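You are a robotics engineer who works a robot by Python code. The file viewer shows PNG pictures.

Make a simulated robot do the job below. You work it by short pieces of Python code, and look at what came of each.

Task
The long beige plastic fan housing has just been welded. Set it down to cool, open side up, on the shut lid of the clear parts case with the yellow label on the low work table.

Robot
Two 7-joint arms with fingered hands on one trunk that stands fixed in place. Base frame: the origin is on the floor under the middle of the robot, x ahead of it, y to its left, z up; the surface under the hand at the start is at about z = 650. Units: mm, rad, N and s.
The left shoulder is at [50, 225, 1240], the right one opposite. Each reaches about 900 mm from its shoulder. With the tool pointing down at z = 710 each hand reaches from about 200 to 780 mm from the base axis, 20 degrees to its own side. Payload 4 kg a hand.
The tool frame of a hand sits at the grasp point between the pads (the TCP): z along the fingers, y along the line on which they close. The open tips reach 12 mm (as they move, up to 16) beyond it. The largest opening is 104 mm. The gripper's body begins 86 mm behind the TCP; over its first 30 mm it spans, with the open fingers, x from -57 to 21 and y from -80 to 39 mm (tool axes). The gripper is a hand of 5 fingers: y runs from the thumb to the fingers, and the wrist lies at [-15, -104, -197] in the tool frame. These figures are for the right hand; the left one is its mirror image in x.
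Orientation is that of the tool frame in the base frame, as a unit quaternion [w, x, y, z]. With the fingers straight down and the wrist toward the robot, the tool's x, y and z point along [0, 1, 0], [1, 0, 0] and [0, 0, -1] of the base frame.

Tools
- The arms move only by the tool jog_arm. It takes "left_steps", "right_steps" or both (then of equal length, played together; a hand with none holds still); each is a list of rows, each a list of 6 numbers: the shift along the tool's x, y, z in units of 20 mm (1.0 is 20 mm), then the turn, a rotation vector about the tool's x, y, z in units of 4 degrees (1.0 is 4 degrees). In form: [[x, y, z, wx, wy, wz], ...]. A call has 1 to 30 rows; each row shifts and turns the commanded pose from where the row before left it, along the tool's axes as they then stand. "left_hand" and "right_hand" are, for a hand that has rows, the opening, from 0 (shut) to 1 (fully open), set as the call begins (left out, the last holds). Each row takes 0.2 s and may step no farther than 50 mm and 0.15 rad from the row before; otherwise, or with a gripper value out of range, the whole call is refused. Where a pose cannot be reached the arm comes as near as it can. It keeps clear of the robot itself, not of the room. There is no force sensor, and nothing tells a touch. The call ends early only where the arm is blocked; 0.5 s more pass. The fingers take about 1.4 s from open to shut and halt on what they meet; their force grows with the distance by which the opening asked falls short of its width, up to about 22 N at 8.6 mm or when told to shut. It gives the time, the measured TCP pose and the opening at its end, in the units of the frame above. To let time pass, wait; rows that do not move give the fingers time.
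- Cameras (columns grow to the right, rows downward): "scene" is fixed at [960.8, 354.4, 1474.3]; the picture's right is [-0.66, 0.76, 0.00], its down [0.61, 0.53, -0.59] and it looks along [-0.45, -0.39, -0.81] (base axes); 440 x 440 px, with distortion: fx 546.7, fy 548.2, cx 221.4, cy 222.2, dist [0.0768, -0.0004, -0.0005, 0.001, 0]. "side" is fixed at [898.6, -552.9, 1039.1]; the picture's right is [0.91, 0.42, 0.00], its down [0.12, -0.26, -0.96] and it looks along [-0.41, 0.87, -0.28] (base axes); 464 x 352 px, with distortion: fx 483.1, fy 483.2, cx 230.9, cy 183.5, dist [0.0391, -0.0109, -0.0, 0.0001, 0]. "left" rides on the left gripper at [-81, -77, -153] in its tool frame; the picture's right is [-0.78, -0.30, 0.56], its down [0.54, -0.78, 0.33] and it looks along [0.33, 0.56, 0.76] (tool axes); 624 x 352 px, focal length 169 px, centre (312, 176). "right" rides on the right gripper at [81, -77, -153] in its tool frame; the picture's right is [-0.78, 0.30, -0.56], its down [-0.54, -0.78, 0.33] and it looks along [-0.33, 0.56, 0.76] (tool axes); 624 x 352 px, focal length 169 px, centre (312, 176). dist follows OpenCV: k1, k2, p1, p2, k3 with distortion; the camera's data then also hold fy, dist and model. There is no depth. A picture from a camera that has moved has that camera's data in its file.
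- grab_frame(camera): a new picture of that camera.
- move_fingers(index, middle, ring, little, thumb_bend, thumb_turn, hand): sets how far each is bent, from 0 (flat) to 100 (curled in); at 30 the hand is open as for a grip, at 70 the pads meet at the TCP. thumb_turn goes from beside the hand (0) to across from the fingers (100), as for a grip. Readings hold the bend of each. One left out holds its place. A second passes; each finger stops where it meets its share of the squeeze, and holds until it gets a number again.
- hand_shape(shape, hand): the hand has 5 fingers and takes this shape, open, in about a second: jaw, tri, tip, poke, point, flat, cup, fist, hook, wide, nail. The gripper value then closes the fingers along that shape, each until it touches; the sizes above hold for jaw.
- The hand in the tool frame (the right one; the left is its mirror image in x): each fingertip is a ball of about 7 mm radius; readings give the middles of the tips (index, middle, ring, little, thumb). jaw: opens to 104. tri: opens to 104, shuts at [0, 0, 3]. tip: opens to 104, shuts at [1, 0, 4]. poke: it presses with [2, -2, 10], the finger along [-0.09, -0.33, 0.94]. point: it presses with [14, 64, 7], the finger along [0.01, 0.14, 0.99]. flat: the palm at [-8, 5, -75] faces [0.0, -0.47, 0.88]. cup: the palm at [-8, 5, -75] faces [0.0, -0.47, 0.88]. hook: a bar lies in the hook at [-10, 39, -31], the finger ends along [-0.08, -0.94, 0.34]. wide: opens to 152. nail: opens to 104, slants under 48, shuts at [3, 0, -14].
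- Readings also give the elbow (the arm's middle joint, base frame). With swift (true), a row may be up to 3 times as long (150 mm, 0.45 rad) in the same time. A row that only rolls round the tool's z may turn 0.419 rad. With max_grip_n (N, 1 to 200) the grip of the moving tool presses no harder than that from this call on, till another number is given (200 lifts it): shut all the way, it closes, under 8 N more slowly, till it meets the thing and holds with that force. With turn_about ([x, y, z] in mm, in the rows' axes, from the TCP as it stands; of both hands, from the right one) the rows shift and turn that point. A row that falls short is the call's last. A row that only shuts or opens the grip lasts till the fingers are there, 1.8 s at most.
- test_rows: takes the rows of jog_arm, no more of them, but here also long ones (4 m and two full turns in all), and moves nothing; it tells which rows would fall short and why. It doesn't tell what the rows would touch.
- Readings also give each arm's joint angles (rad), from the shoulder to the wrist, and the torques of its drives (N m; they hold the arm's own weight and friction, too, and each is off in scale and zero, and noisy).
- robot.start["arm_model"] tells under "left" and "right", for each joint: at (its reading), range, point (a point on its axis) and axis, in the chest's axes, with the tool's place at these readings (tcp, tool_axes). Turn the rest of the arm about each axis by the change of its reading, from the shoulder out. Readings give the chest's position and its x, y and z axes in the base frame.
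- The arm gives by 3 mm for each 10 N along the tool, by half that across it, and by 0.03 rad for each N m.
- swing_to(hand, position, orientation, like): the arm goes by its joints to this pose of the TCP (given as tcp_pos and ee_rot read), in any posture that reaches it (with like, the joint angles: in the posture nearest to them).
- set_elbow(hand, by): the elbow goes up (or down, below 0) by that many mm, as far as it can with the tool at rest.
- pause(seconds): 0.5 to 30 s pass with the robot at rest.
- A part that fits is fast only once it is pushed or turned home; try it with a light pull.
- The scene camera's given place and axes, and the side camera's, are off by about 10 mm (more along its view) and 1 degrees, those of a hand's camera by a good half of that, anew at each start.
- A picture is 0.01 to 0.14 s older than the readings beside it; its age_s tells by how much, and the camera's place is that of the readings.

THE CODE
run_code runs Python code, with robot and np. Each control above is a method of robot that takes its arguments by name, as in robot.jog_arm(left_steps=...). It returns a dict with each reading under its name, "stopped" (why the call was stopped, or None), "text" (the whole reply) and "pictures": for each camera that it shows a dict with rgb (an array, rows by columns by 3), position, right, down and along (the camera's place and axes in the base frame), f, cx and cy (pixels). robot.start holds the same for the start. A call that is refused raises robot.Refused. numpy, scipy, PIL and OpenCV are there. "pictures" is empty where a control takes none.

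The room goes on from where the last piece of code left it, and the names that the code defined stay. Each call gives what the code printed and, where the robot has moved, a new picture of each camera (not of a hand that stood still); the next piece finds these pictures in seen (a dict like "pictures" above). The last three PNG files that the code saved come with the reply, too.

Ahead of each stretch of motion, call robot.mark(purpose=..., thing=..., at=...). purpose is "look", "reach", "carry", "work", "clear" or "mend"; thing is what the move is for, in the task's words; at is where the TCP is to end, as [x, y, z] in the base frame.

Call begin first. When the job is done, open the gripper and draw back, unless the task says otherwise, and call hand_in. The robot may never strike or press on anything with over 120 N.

Request:
begin()

```text
The code runs in /workdir/runs/start0.
clock: 0.0
left_tcp_pos: [503.4, 352.6, 962.1]
left_ee_rot: [0.001, 0.631, 0.776, 0.0]
left_opening: 103.5
left_shape: jaw
left_bend: [30.0, 30.0, 30.0, 30.0, 30.0, 97.0]
left_fingertips: [[-5.2, 57.1, 2.8], [10.4, 58.7, 4.7], [27.7, 60.1, -0.1], [43.6, 57.2, -19.5], [-0.4, -58.2, 1.6]]
left_joint angles: [0.267, 0.817, -0.129, 2.087, 0.571, -1.553, 0.621]
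left_joint torques: [10.81, 8.31, 5.95, 3.58, -0.42, 0.78, 0.04]
left_elbow: [131.2, 477.3, 1008.8]
right_tcp_pos: [540.0, -154.6, 979.6]
right_ee_rot: [0.0, 0.632, 0.775, -0.001]
right_opening: 103.5
right_shape: jaw
right_bend: [30.0, 30.0, 30.0, 30.0, 30.0, 97.0]
right_fingertips: [[5.5, 57.2, 2.8], [-10.6, 59.3, 3.9], [-27.4, 58.9, 0.1], [-43.0, 56.8, -19.1], [0.1, -58.7, 2.0]]
right_joint angles: [0.606, 0.492, -0.511, 2.016, 0.511, -1.646, 0.49]
right_joint torques: [14.31, 3.41, 5.7, 4.59, -0.46, 0.73, 0.23]
right_elbow: [242.2, -383.3, 994.2]
chest position: [-0.4, -1.1, 1240.3]
chest axes: [[1.0, 0.0, 0.0], [0.0, 1.0, 0.0], [0.0, 0.0, 1.0]]
at 0 s; pictures: scene, right, left, side
```

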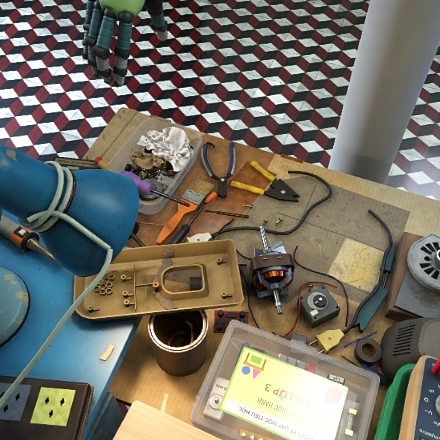

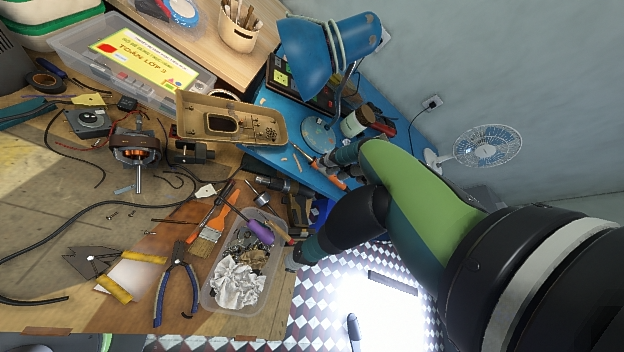

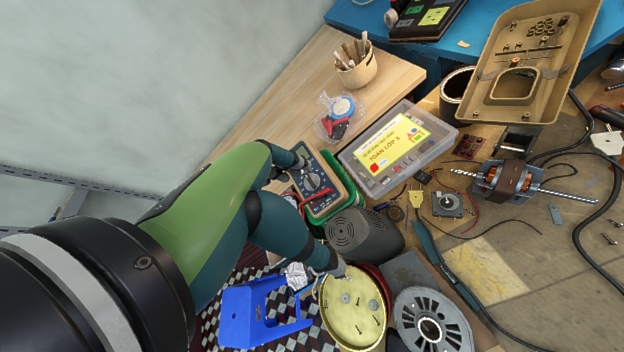

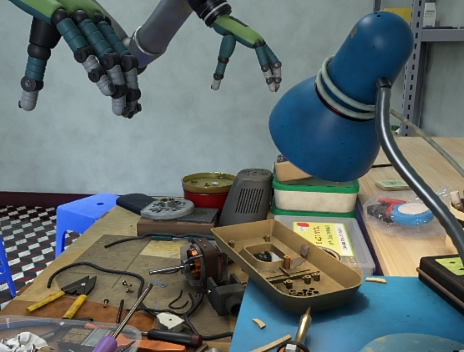

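```python
from PIL import Image
import cv2
print(robot.start.keys())
P=robot.start['pictures']
for k,v in P.items():
    print(k,{a:(b if a!='rgb' else b.shape) for a,b in v.items()})
def up(img,box,s,name):
    x0,y0,x1,y1=box
    im=Image.fromarray(img[y0:y1,x0:x1]).resize(((x1-x0)*s,(y1-y0)*s),Image.LANCZOS)
    im.save(name)
up(P['scene']['rgb'],(0,0,440,440),3,'a.png')
up(P['side']['rgb'],(0,0,464,352),3,'b.png')
up(P['right']['rgb'],(40,0,420,260),4,'c.png')
print(robot.start['arm_model'])
```

```text
dict_keys(['stopped', 'text', 'clock', 'left_tcp_pos', 'left_ee_rot', 'left_opening', 'left_shape', 'left_bend', 'left_fingertips', 'left_joint angles', 'left_joint torques', 'left_elbow', 'right_tcp_pos', 'right_ee_rot', 'right_opening', 'right_shape', 'right_bend', 'right_fingertips', 'right_joint angles', 'right_joint torques', 'right_elbow', 'chest position', 'chest axes', 'pictures', 'arm_model'])
scene {'position': array([ 960.8,  354.4, 1474.3]), 'right': array([-0.6552,  0.7555,  0.    ]), 'down': array([ 0.6085,  0.5277, -0.5927]), 'along': array([-0.4478, -0.3883, -0.8054]), 'f': 546.7, 'cx': 221.4, 'cy': 222.2, 'fy': 548.2, 'dist': array([ 0.0768, -0.0004, -0.0005,  0.001 ,  0.    ]), 'model': 'radial', 'age_s': 0.094, 'rgb': (440, 440, 3)}
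right {'position': array([ 448.5,  -91.7, 1132.6]), 'right': array([ 0.4474, -0.7   ,  0.5566]), 'down': array([-0.6521, -0.6813, -0.3327]), 'along': array([ 0.6121, -0.2141, -0.7612]), 'f': 168.9, 'cx': 312.0, 'cy': 176.0, 'age_s': 0.052, 'rgb': (352, 624, 3)}
left {'position': array([ 444.2,  256.3, 1114.2]), 'right': array([-0.1332, -0.8192, -0.5578]), 'down': array([-0.8688,  0.3673, -0.332 ]), 'along': array([ 0.4768,  0.4404, -0.7607]), 'f': 168.9, 'cx': 312.0, 'cy': 176.0, 'age_s': 0.024, 'rgb': (352, 624, 3)}
side {'position': array([ 898.6, -552.9, 1039.1]), 'right': array([0.9061, 0.423 , 0.    ]), 'down': array([ 0.1194, -0.2558, -0.9593]), 'along': array([-0.4058,  0.8693, -0.2823]), 'f': 483.1, 'cx': 230.9, 'cy': 183.5, 'fy': 483.2, 'dist': array([ 0.0391, -0.0109, -0.    ,  0.0001,  0.    ]), 'model': 'radial', 'age_s': 0.056, 'rgb': (352, 464, 3)}
{'left': {'at': [0.26738, 0.81647, -0.12968, 2.08829, 0.5709, -1.55387, 0.62204], 'range': [[-1.15192, 2.96706], [-0.40143, 2.56563], [-2.56563, 2.56563], [0.03491, 2.51327], [-2.86234, 2.86234], [-2.00713, 2.00713], [-3.00197, 3.00197]], 'point': [[50.0, 155.0, 0.0], [50.0, 225.0, 0.0], [69.0, 301.5, -69.3], [133.0, 478.3, -227.7], [226.4, 443.9, -187.3], [397.7, 345.7, -80.6], [430.1, 352.4, -124.6]], 'axis': [[0.0, -1.0, 0.0], [0.9644, 0.0, 0.2643], [-0.181, -0.7287, 0.6604], [0.0662, -0.679, -0.7311], [-0.7633, 0.4375, -0.4754], [-0.2916, -0.8899, -0.3507], [-0.5894, -0.1216, 0.7987]], 'slides': [False, False, False, False, False, False, False], 'tcp': [503.0, 352.1, -277.9], 'tool_axes': [[-0.202, 0.9794, 0.0], [0.9794, 0.202, 0.0], [0.0, 0.0, -1.0]]}, 'right': {'at': [0.6065, 0.49253, -0.51156, 2.01655, 0.51156, -1.64567, 0.49096], 'range': [[-1.15192, 2.96706], [-0.40143, 2.56563], [-2.56563, 2.56563], [0.03491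, 2.51327], [-2.86234, 2.86234], [-2.00713, 2.00713], [-3.00197, 3.00197]], 'point': [[50.0, -155.0, 0.0], [50.0, -225.0, 0.0], [102.7, -274.7, -76.0], [242.7, -381.9, -247.3], [317.1, -324.1, -195.5], [440.3, -191.0, -63.3], [472.7, -184.3, -107.2]], 'axis': [[0.0, -1.0, 0.0], [-0.8217, 0.0, -0.57], [0.5022, -0.4729, -0.724], [0.1672, -0.7683, 0.6179], [0.549, 0.5931, 0.589], [0.5467, -0.7878, 0.2837], [0.5894, 0.1214, -0.7987]], 'slides': [False, False, False, False, False, False, False], 'tcp': [539.5, -155.2, -260.6], 'tool_axes': [[-0.2017, 0.9794, 0.0], [0.9794, 0.2017, -0.0001], [-0.0001, 0.0, -1.0]]}}
at 0 s; pictures: a.png, b.png, c.png
```

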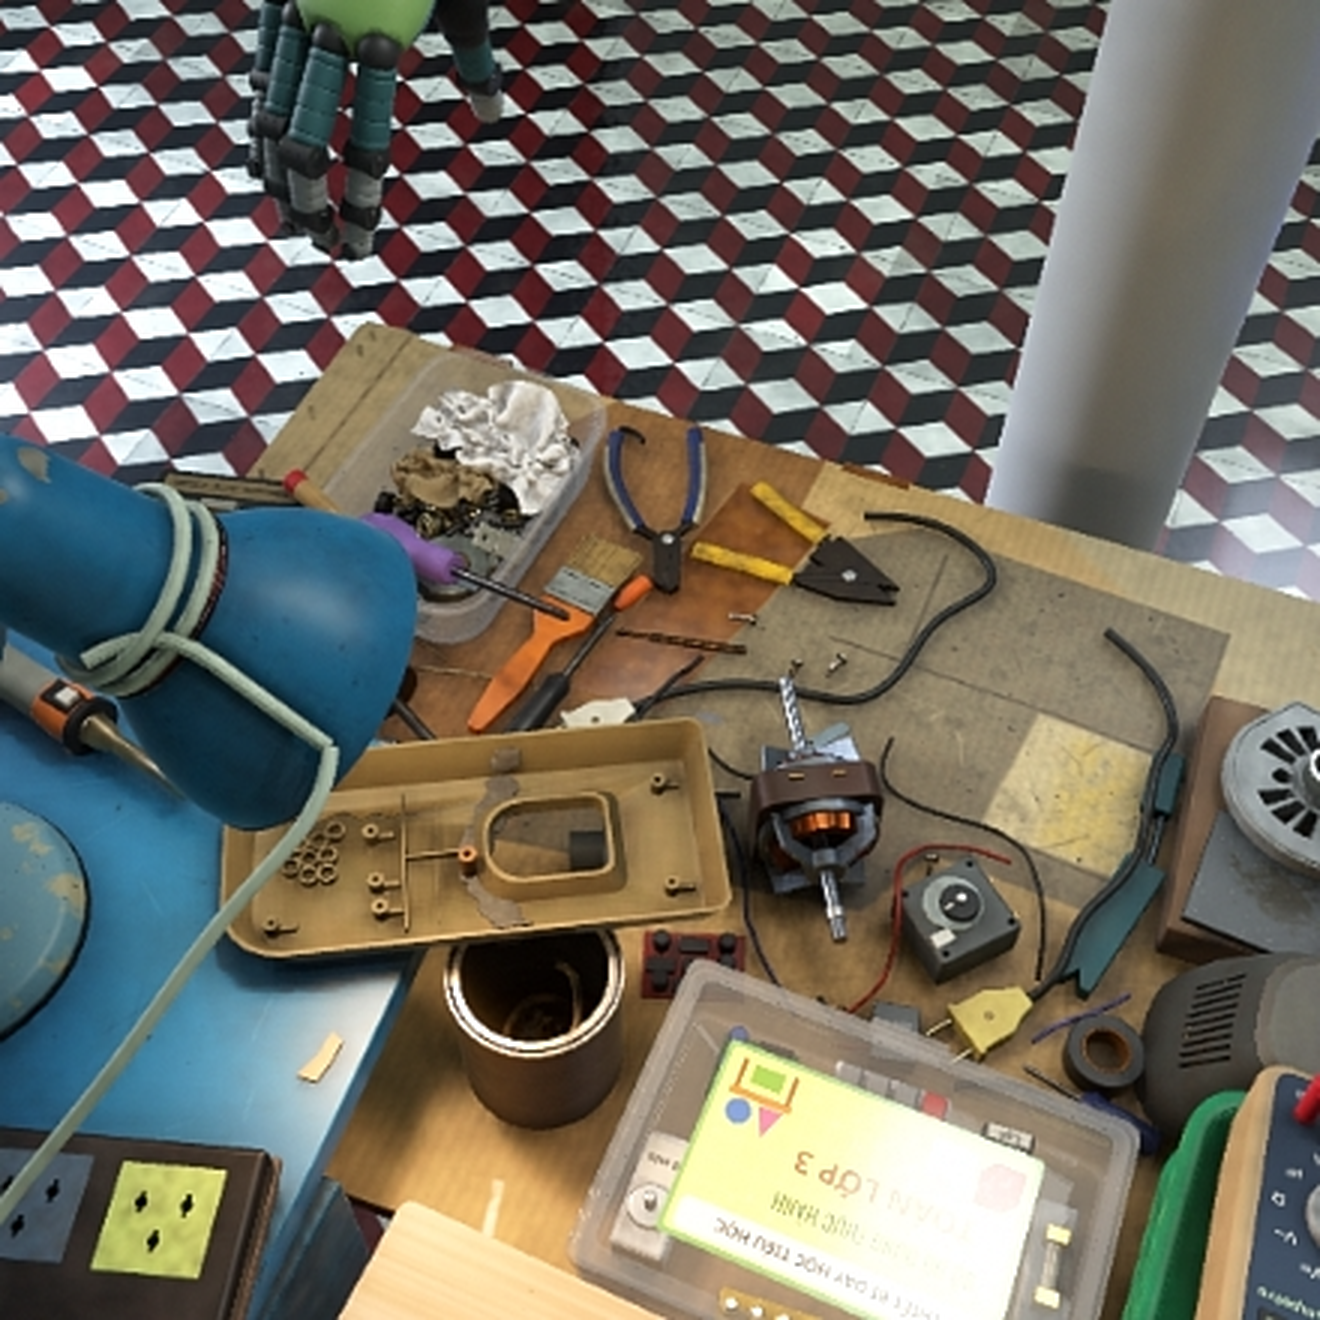

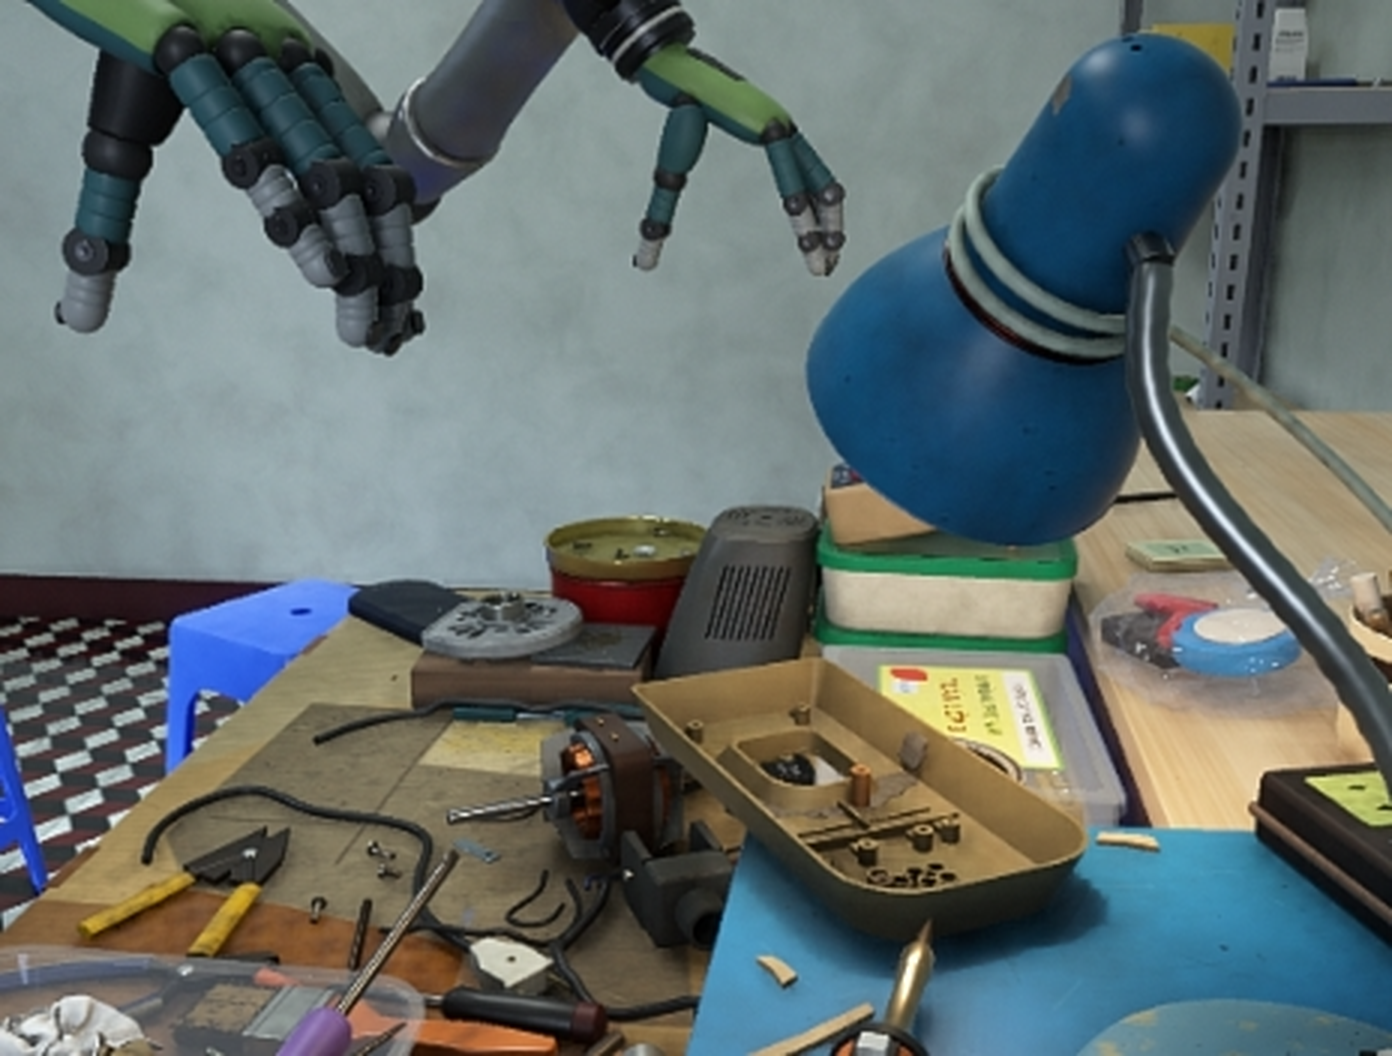

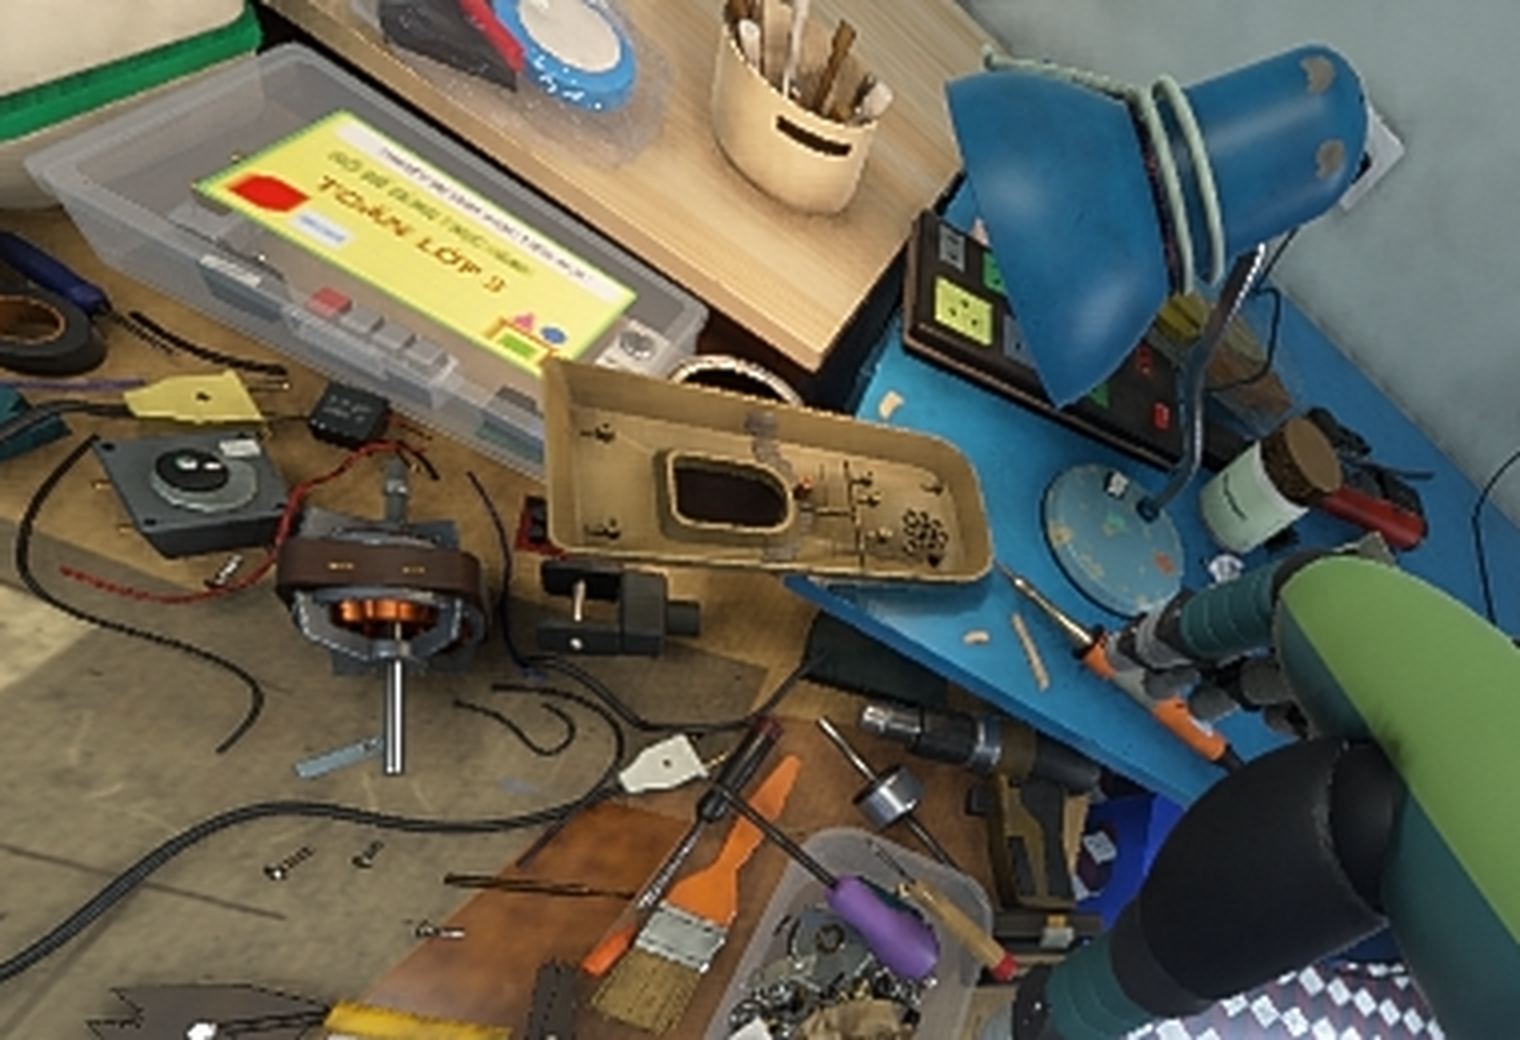

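```python
from PIL import ImageDraw
def upg(img,box,s,name,step=10):
    x0,y0,x1,y1=box
    im=Image.fromarray(img[y0:y1,x0:x1]).resize(((x1-x0)*s,(y1-y0)*s),Image.BICUBIC)
    d=ImageDraw.Draw(im)
    for x in range((x0//step+1)*step,x1,step):
        X=(x-x0+0.5)*s
        d.line([(X,0),(X,8)],fill=(255,255,0)); d.text((X-8,10),str(x),fill=(255,255,0))
    for y in range((y0//step+1)*step,y1,step):
        Y=(y-y0+0.5)*s
        d.line([(0,Y),(8,Y)],fill=(255,255,0)); d.text((10,Y-5),str(y),fill=(255,255,0))
    im.save(name)
upg(P['scene']['rgb'],(60,220,260,380),7,'a.png')
upg(P['side']['rgb'],(190,200,390,330),7,'b.png')
upg(P['left']['rgb'],(320,0,624,220),5,'c.png')
```

```text
at 0 s; pictures: a.png, b.png, c.png
```

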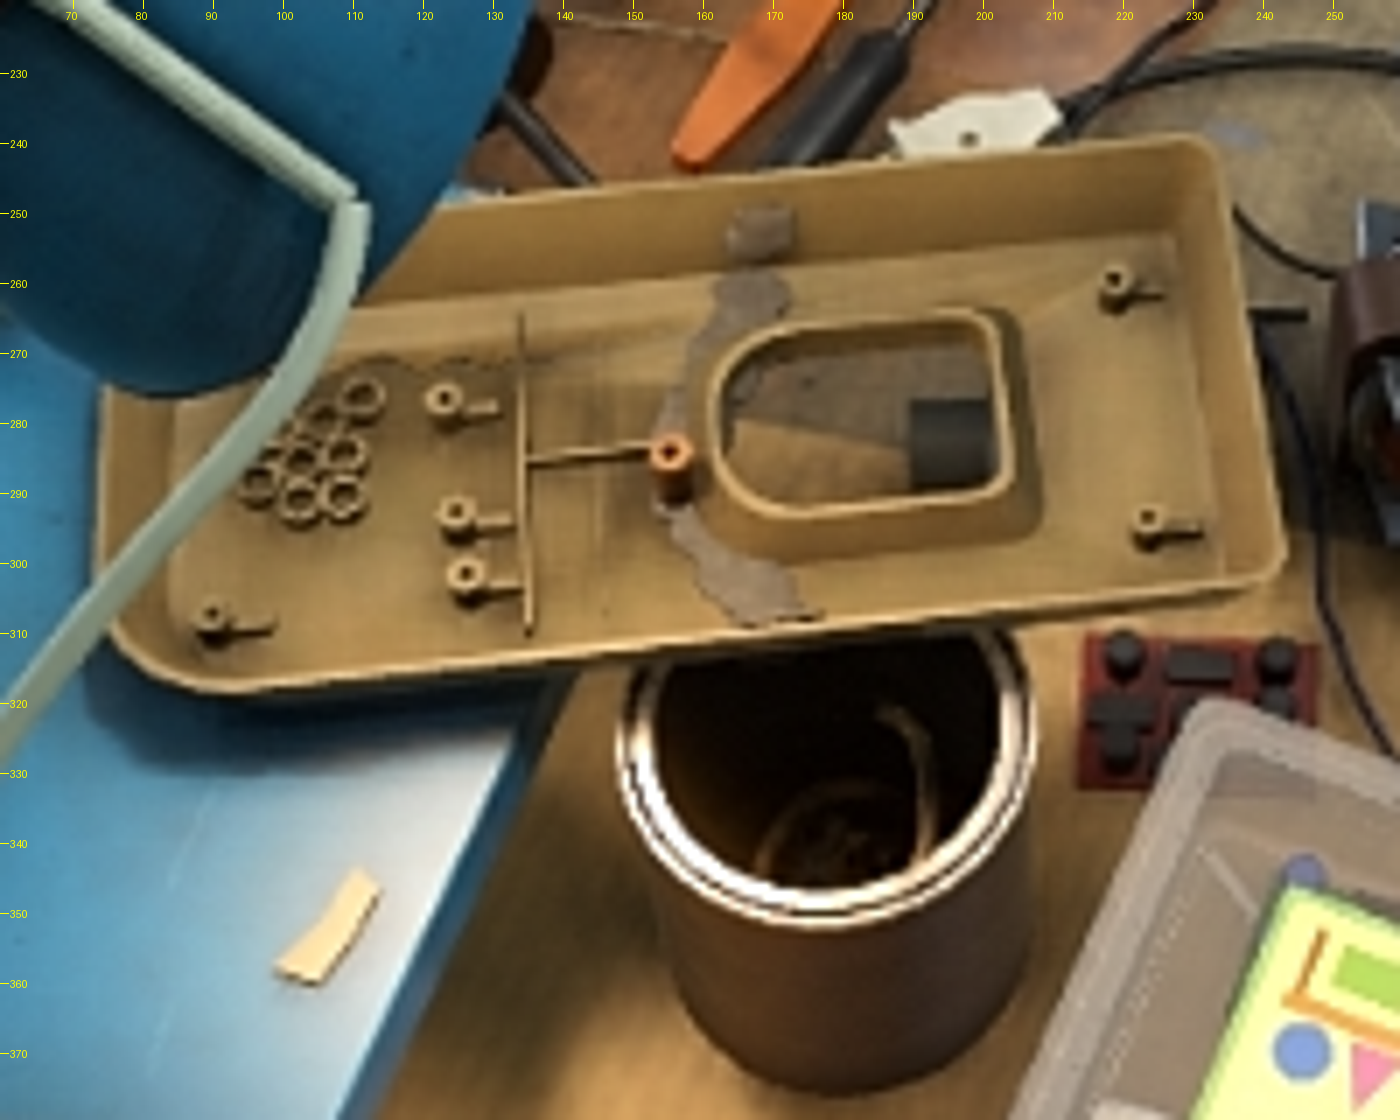

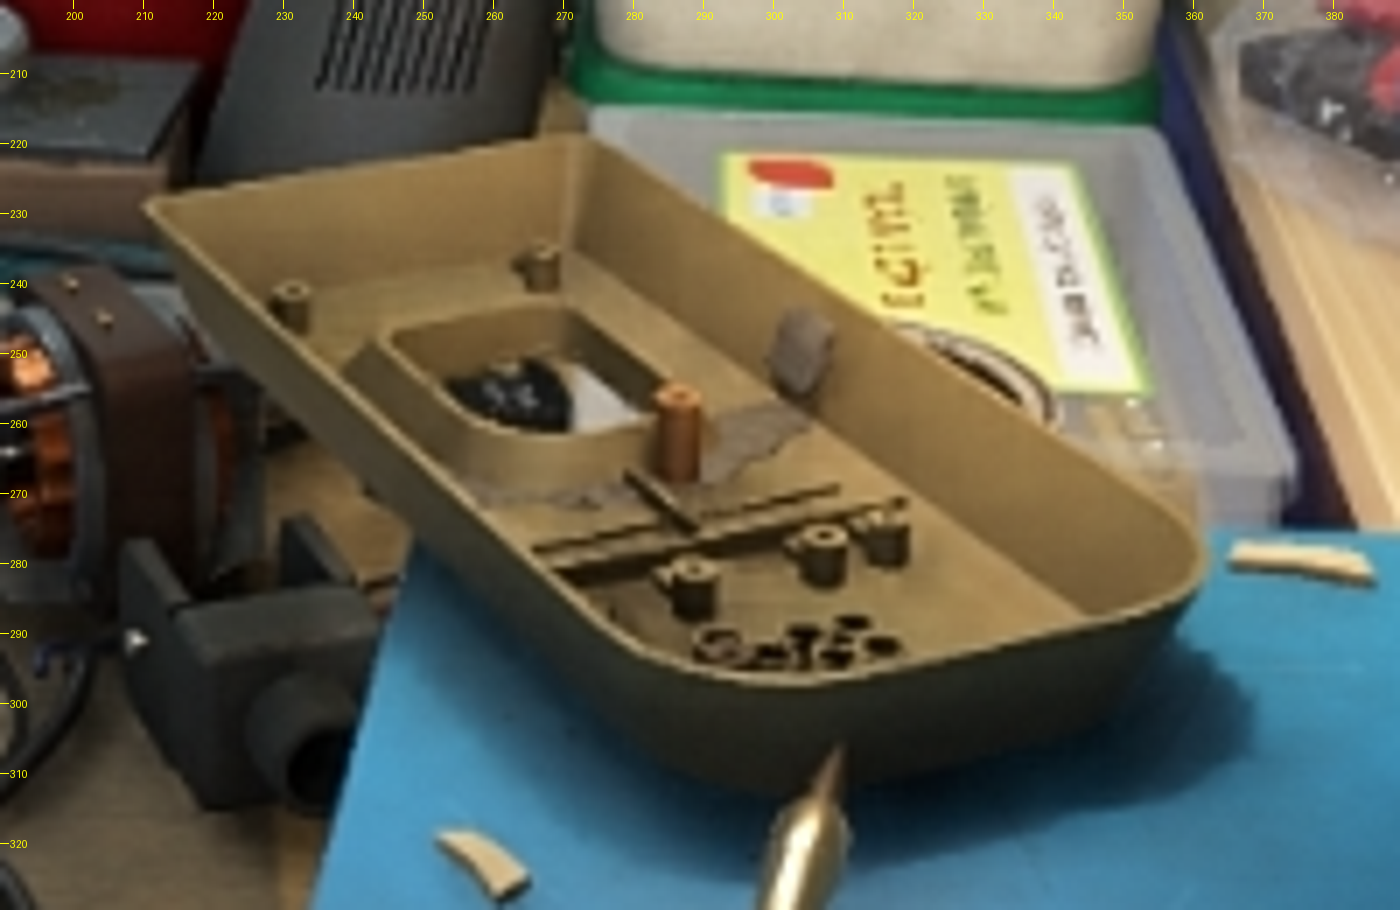

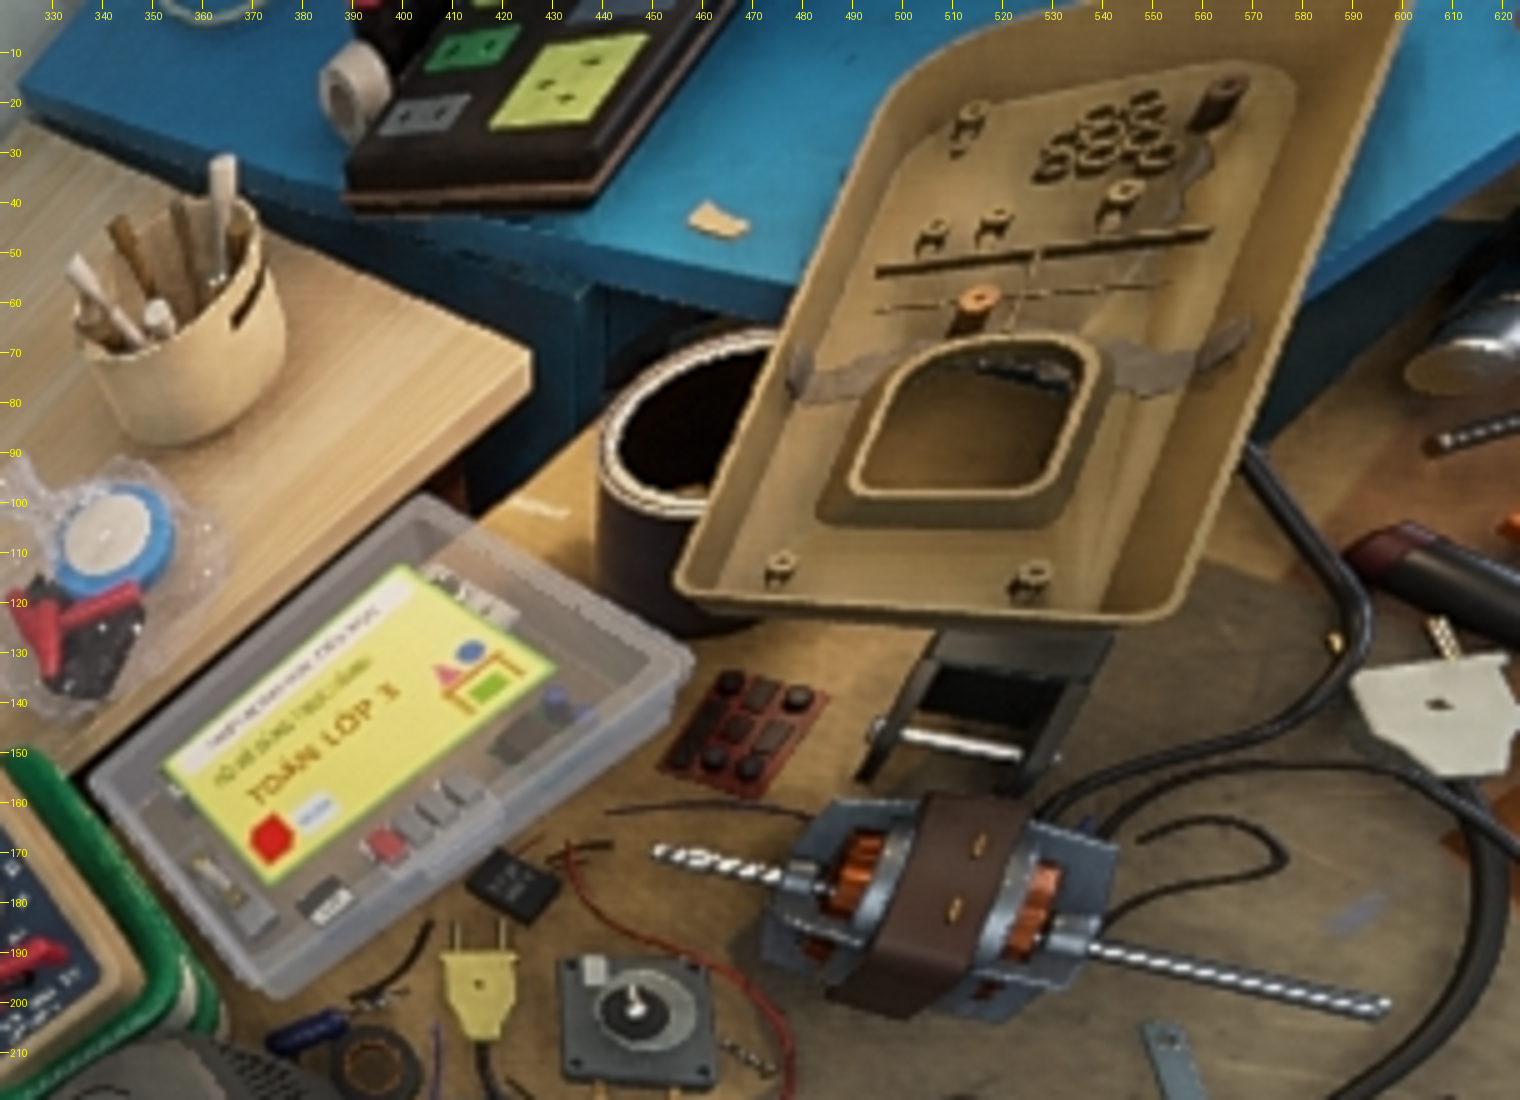

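```python
upg(P['right']['rgb'],(160,70,310,170),9,'a.png')
upg(P['right']['rgb'],(35,0,235,140),7,'b.png')
upg(P['scene']['rgb'],(180,300,400,440),6,'c.png')
```

```text
at 0 s; pictures: a.png, b.png, c.png
```

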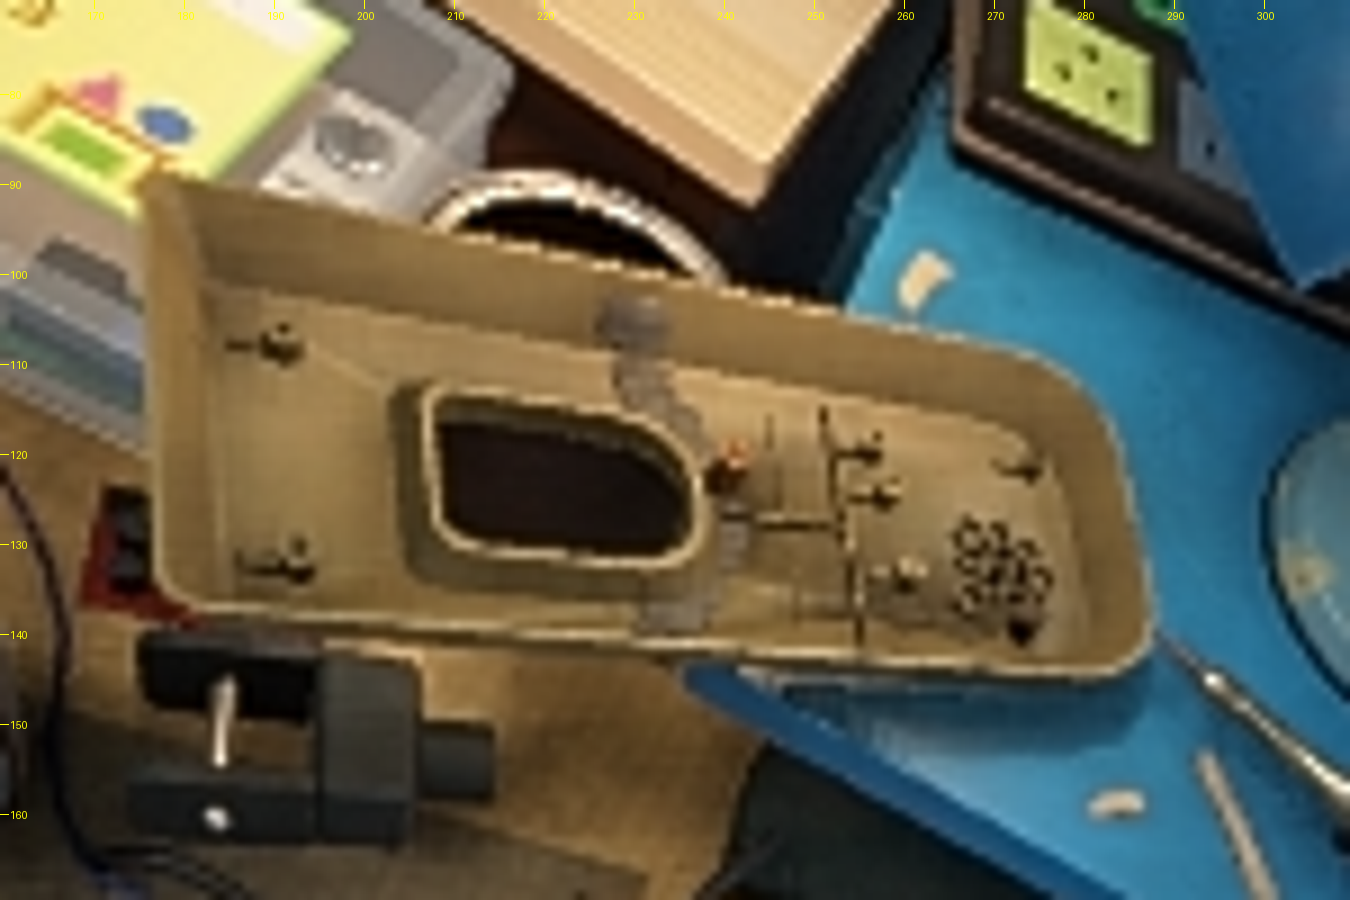

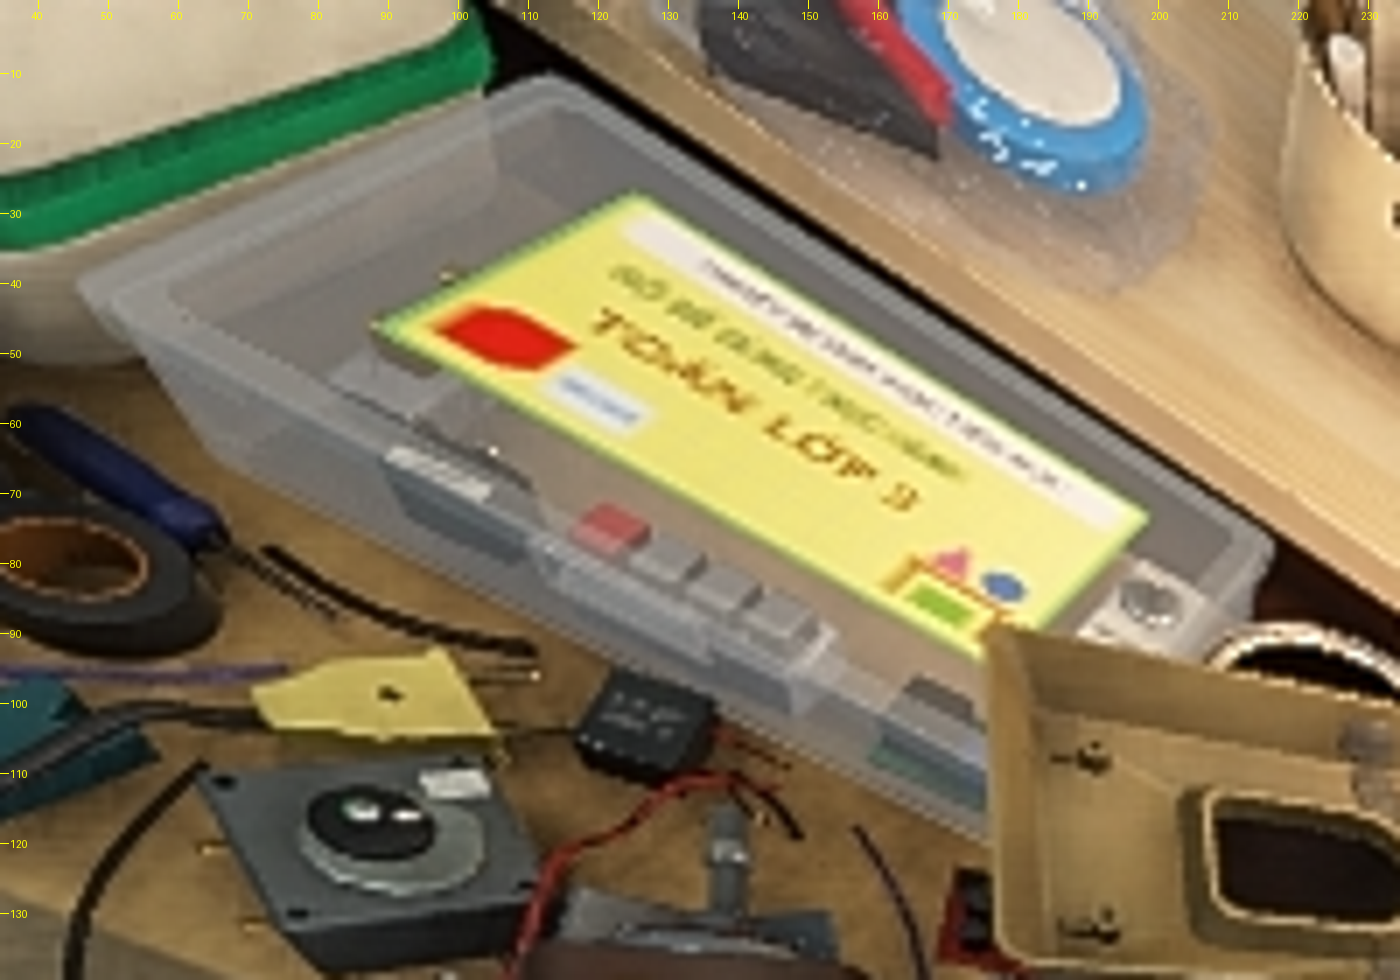

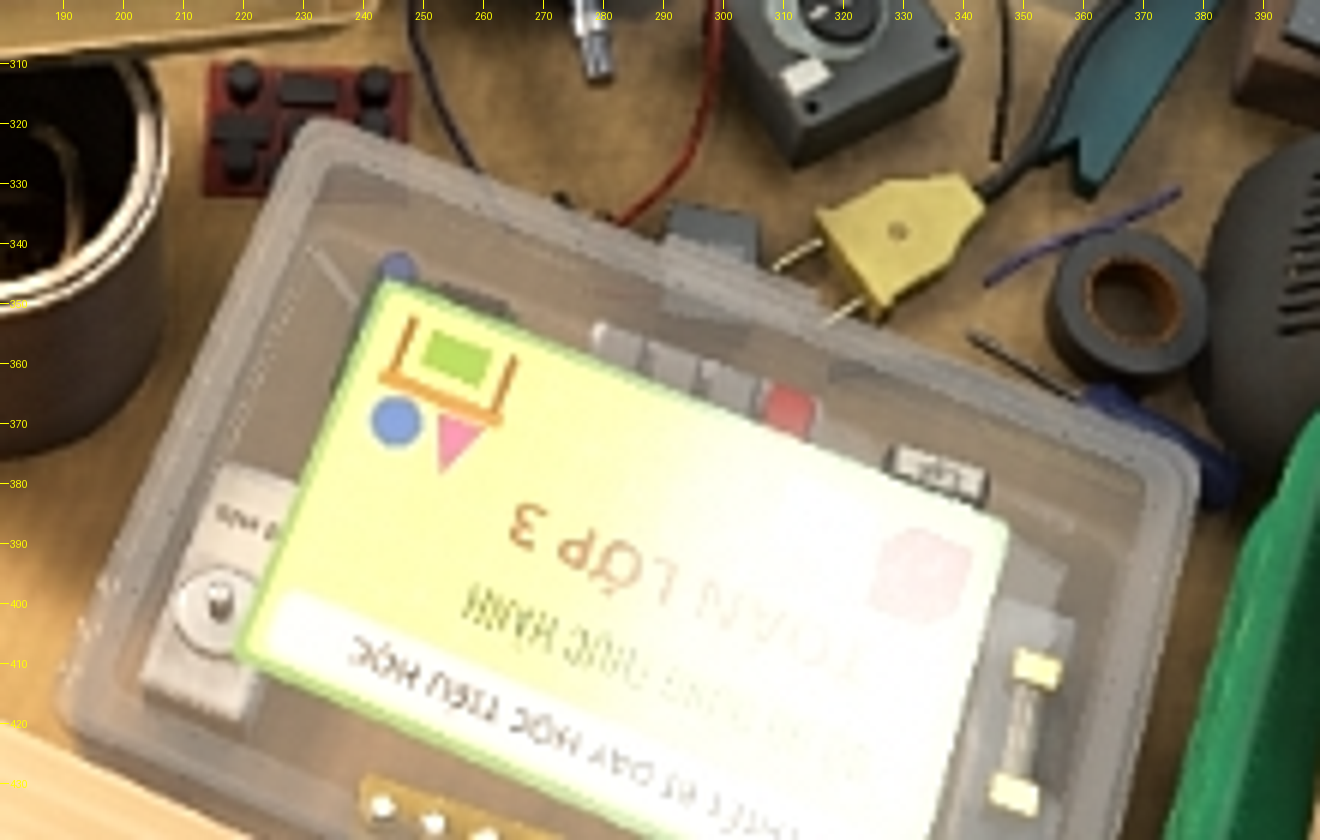

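```python
from scipy.spatial.transform import Rotation as Rot
from scipy.optimize import least_squares
np.set_printoptions(precision=1,suppress=True)
def mk(c):
    R=np.array([c['right'],c['down'],c['along']],float)
    U,_,Vt=np.linalg.svd(R);R=U@Vt
    return dict(p=np.array(c['position'],float),R=R,fx=c['f'],fy=c.get('fy',c['f']),cx=c['cx'],cy=c['cy'],d=np.array(c.get('dist',np.zeros(5)),float))
def proj(c,X):
    X=np.atleast_2d(X); q=(X-c['p'])@c['R'].T
    x=q[:,0]/q[:,2];y=q[:,1]/q[:,2];r2=x*x+y*y;k1,k2,p1,p2,k3=c['d']
    f=1+k1*r2+k2*r2**2+k3*r2**3
    xd=x*f+2*p1*x*y+p2*(r2+2*x*x);yd=y*f+p1*(r2+2*y*y)+2*p2*x*y
    return np.c_[c['fx']*xd+c['cx'],c['fy']*yd+c['cy']]
def ray(c,uv):
    K=np.array([[c['fx'],0,c['cx']],[0,c['fy'],c['cy']],[0,0,1]])
    n=cv2.undistortPoints(np.array(uv,float).reshape(1,1,2),K,c['d']).ravel()
    v=c['R'].T@np.array([n[0],n[1],1]);return v/np.linalg.norm(v)
def onz(c,uv,z):
    v=ray(c,uv);return c['p']+v*(z-c['p'][2])/v[2]
def tri(cs,uvs):
    A=np.zeros((3,3));b=np.zeros(3)
    for c,uv in zip(cs,uvs):
        v=ray(c,uv);M=np.eye(3)-np.outer(v,v);A+=M;b+=M@c['p']
    return np.linalg.solve(A,b)
C0={k:mk(v) for k,v in P.items()}
obs={}
def add(cam,x0,y0,s,d):
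    for n,(X,Y) in d.items(): obs.setdefault(n,{})[cam]=(x0+X/s-0.5,y0+Y/s-0.5)
add('scene',60,220,7,dict(org=(670,452),b1=(1115,283),b2=(1147,520),b3=(443,400),b4=(456,513),b5=(466,575),b6=(212,617),A=(1207,146),B=(1278,568),chip1=(333,930),wplug=(968,138)))
add('side',190,200,7,dict(org=(678,393),b1=(290,291),b2=(543,252),b3=(695,570),b4=(824,536),b5=(886,517),A=(150,207),B=(583,138),chip1=(1300,558),L1=(722,153),L2=(1080,163),L3=(1152,397),chip2=(487,862),stip=(840,745)))
add('left',320,0,5,dict(org=(981,297),b1=(1035,572),b2=(781,563),b3=(1127,190),b4=(997,219),b5=(935,230),b6=(975,111),A=(1172,612),B=(682,586),chip1=(718,220),wplug=(1439,704),L1=(270,885),L2=(162,767),L3=(402,564),L4=(557,667),yplug=(479,985),bc=(471,652),rh=(272,838),shaft=(1388,1008),wood=(531,352)))
add('right',160,70,9,dict(org=(735,455),b1=(297,553),b2=(284,335),b3=(908,570),b4=(885,487),b5=(872,443),A=(168,597),B=(150,178),chip1=(924,280),chip2=(1117,803),stip=(1160,640),wood=(768,166)))
add('right',35,0,7,dict(L1=(375,330),L2=(636,192),L3=(1150,517),bc=(1003,587),rh=(505,338),yplug=(390,693)))
add('scene',180,300,6,dict(L1=(1008,524),L3=(236,657),L4=(385,279),bc=(396,420),rh=(920,575),yplug=(898,231)))
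add('scene',0,0,3,dict(shaft=(786,680),wood=(408,1201),ycut=(849,575)))
add('side',0,0,3,dict(shaft=(449,817),wplug=(511,957),ycut=(250,853)))
add('right',40,0,4,dict(shaft=(395,772),wplug=(667,763),ycut=(202,1030)))
def q2R(q): return Rot.from_quat([q[1],q[2],q[3],q[0]]).as_matrix()
S=robot.start
tips={h:np.array(S[h+'_tcp_pos'])+np.array(S[h+'_fingertips'])@q2R(S[h+'_ee_rot']).T for h in('left','right')}
for h in tips:
    for c in ('scene','side'): print(h,c,(proj(C0[c],tips[h])+0.5)*3)
names=list(obs);cams=list(C0)
X0=np.array([tri([C0[c] for c in obs[n]],list(obs[n].values())) for n in names])
def camv(c,v):
    d=dict(c);d['p']=c['p']+v[:3];d['R']=c['R']@Rot.from_rotvec(v[3:6]).as_matrix().T;return d
fixed=[]
def res(x):
    r=[];C={}
    for i,c in enumerate(cams):
        v=x[6*i:6*i+6];C[c]=camv(C0[c],v)
        sp,sr=(7,np.radians(0.7)) if c in('scene','side') else (3.5,np.radians(0.4))
        r+=list(v[:3]/sp)+list(v[3:]/sr)
    X=x[24:].reshape(-1,3)
    for n,Xi in zip(names,X):
        for c,uv in obs[n].items(): r+=list((proj(C[c],Xi)[0]-uv)/0.5)
    for c,Xi,uv,sg in fixed: r+=list((proj(C[c],Xi)[0]-uv)/sg)
    return np.array(r)
sol=least_squares(res,np.r_[np.zeros(24),X0.ravel()],x_scale='jac',loss='soft_l1')
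C={c:camv(C0[c],sol.x[6*i:6*i+6]) for i,c in enumerate(cams)}
X=dict(zip(names,sol.x[24:].reshape(-1,3)))
for i,c in enumerate(cams):print(c,sol.x[6*i:6*i+3],np.degrees(sol.x[6*i+3:6*i+6]))
for n in names: print(n,X[n],{c:(proj(C[c],X[n])[0]-uv).round(1).tolist() for c,uv in obs[n].items()})
for h in tips:
    for c in ('scene','side'): print(h,c,(proj(C[c],tips[h])+0.5)*3)
```

```text
left scene [[1415.2  848.8]
 [1458.1  874.2]
 [1515.2  892.5]
 [1592.6  878.9]
 [1506.8  627.1]]
left side [[815.1 251.3]
 [821.  252.4]
 [827.  243.1]
 [826.9 212.2]
 [647.2 245.9]]
right scene [[377.2 257.4]
 [346.  250.3]
 [315.2 231. ]
 [282.3 182.5]
 [503.6 116. ]]
right side [[406.  312.7]
 [391.9 322. ]
 [367.8 316.6]
 [335.2 260. ]
 [ 97.4 301.3]]
scene [-4.1  1.2 -1.3] [0.7 0.6 0.6]
right [-1.2 -6.8  0.5] [-0.3 -0.1 -0.2]
left [2.  2.2 0.8] [-0.3 -0.2 -0.2]
side [ 1.   4.6 -4.8] [1.  0.3 0.3]
org [711.3  24.1 770.5] {'scene': [0.2, -0.0], 'side': [0.0, 0.1], 'left': [0.0, -0.1], 'right': [0.0, -0.1]}
b1 [612.5  61.1 760.2] {'scene': [0.1, -0.2], 'side': [0.4, 0.2], 'left': [0.1, -0.0], 'right': [-0.2, -0.1]}
b2 [652.3 105.7 760.1] {'scene': [0.2, 0.2], 'side': [-0.0, 0.2], 'left': [0.2, -0.3], 'right': [-0.2, -0.2]}
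b3 [731.7 -25.6 760.8] {'scene': [0.0, 0.1], 'side': [-0.2, -0.1], 'left': [-0.1, 0.0], 'right': [0.4, 0.1]}
b4 [748.2  -2.5 760.4] {'scene': [0.5, 0.5], 'side': [-0.2, 0.1], 'left': [0.0, -0.6], 'right': [0.2, -0.1]}
b5 [756.4   9.7 760.6] {'scene': [0.5, 0.3], 'side': [0.0, 0.1], 'left': [0.2, -0.3], 'right': [0.1, -0.1]}
b6 [797.8 -22.5 761.4] {'scene': [-0.1, -0.1], 'left': [-0.1, 0.1]}
A [579.4  57.9 775.9] {'scene': [-0.3, -0.7], 'side': [-0.3, -0.4], 'left': [-1.7, 0.2], 'right': [0.4, 0.5]}
B [649.6 138.3 776.4] {'scene': [-0.0, 0.0], 'side': [0.3, -0.2], 'left': [0.1, 0.1], 'right': [-0.1, 0.2]}
chip1 [824.8  43.3 752.9] {'scene': [-0.2, -0.0], 'side': [0.1, -0.2], 'left': [0.1, 0.3], 'right': [-0.2, 0.3]}
wplug [561.5 -32.8 668.6] {'scene': [0.1, 0.3], 'left': [0.3, -0.0], 'side': [0.3, 0.1], 'right': [-0.2, -0.1]}
L1 [625.  315.6 711.8] {'side': [-0.4, -0.3], 'left': [0.0, 0.3], 'right': [0.4, -0.1], 'scene': [0.0, 0.2]}
L2 [718.3 348.7 711.8] {'side': [-0.2, 0.3], 'left': [-0.1, -0.4], 'right': [-0.1, -0.1]}
L3 [769.  200.9 710.9] {'side': [0.2, -0.0], 'left': [-0.2, 0.2], 'right': [-0.1, 0.1], 'scene': [-0.1, -0.2]}
chip2 [ 728.8 -114.3  751. ] {'side': [0.1, -0.1], 'right': [-0.0, 0.3]}
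stip [775.9 -87.6 768.9] {'side': [-0.1, 0.1], 'right': [0.1, -0.7]}
L4 [676.5 168.  711.2] {'left': [0.0, -0.0], 'scene': [0.0, 0.0]}
yplug [560.8 249.1 670.4] {'left': [-0.0, -0.1], 'right': [-0.0, 0.0], 'scene': [0.1, -0.0]}
bc [702.2 193.2 711.9] {'left': [0.1, -0.1], 'right': [0.1, 0.0], 'scene': [0.1, 0.1]}
rh [648.9 306.9 712.4] {'left': [-0.0, 0.2], 'right': [0.1, -0.1], 'scene': [0.0, -0.0]}
shaft [476.6  40.6 691.3] {'left': [-0.2, 0.0], 'scene': [-0.6, -0.4], 'side': [0.1, -0.1], 'right': [-0.2, 0.4]}
wood [839.  111.  725.6] {'left': [0.0, 0.5], 'right': [-0.3, -0.5], 'scene': [-0.5, -0.1]}
ycut [366.4   7.5 661.3] {'scene': [-0.1, 0.0], 'side': [-0.1, -0.0], 'right': [-0.0, -0.0]}
left scene [[1390.2  865.2]
 [1432.4  891.4]
 [1488.7  910.7]
 [1565.7  898.4]
 [1485.9  644.9]]
left side [[819.  273.1]
 [824.9 274.3]
 [831.  265.1]
 [831.  234.4]
 [651.  267.3]]
right scene [[363.8 252.5]
 [332.5 244.7]
 [301.9 224.7]
 [269.4 175.3]
 [494.  113.1]]
right side [[403.8 326.7]
 [389.2 335.5]
 [364.6 329.5]
 [331.8 272.1]
 [ 94.7 314.7]]
at 0 s; pictures: none, as the robot has not moved
```

```python
def ortho(c,img,z,xr,yr,s,name=None,grid=20):
    # picture: up = +x, left = +y
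    xs=np.arange(xr[1],xr[0],-1/s);ys=np.arange(yr[1],yr[0],-1/s)
    YY,XX=np.meshgrid(ys,xs)
    uv=proj(c,np.c_[XX.ravel(),YY.ravel(),np.full(XX.size,z)]).reshape(XX.shape+(2,)).astype(np.float32)
    o=cv2.remap(img,uv[...,0],uv[...,1],cv2.INTER_CUBIC)
    im=Image.fromarray(o);d=ImageDraw.Draw(im,'RGBA')
    for x in range(int(np.ceil(xr[0]/grid))*grid,xr[1],grid):
        v=(xr[1]-x)*s;d.line([(0,v),(im.width,v)],fill=(255,255,255,50));d.text((2,v-5),str(x),fill=(255,255,0))
    for y in range(int(np.ceil(yr[0]/grid))*grid,yr[1],grid):
        u=(yr[1]-y)*s;d.line([(u,0),(u,im.height)],fill=(255,255,255,50));d.text((u-8,2),str(y),fill=(255,255,0))
    if name: im.save(name)
    return im
ortho(C['scene'],P['scene']['rgb'],776,(540,880),(-140,180),4,'a.png')
ortho(C['right'],P['right']['rgb'],776,(540,880),(-140,180),4,'b.png')
ortho(C['left'],P['left']['rgb'],711,(500,860),(40,480),3,'c.png')
```

```text
at 0 s; pictures: a.png, b.png, c.png
```

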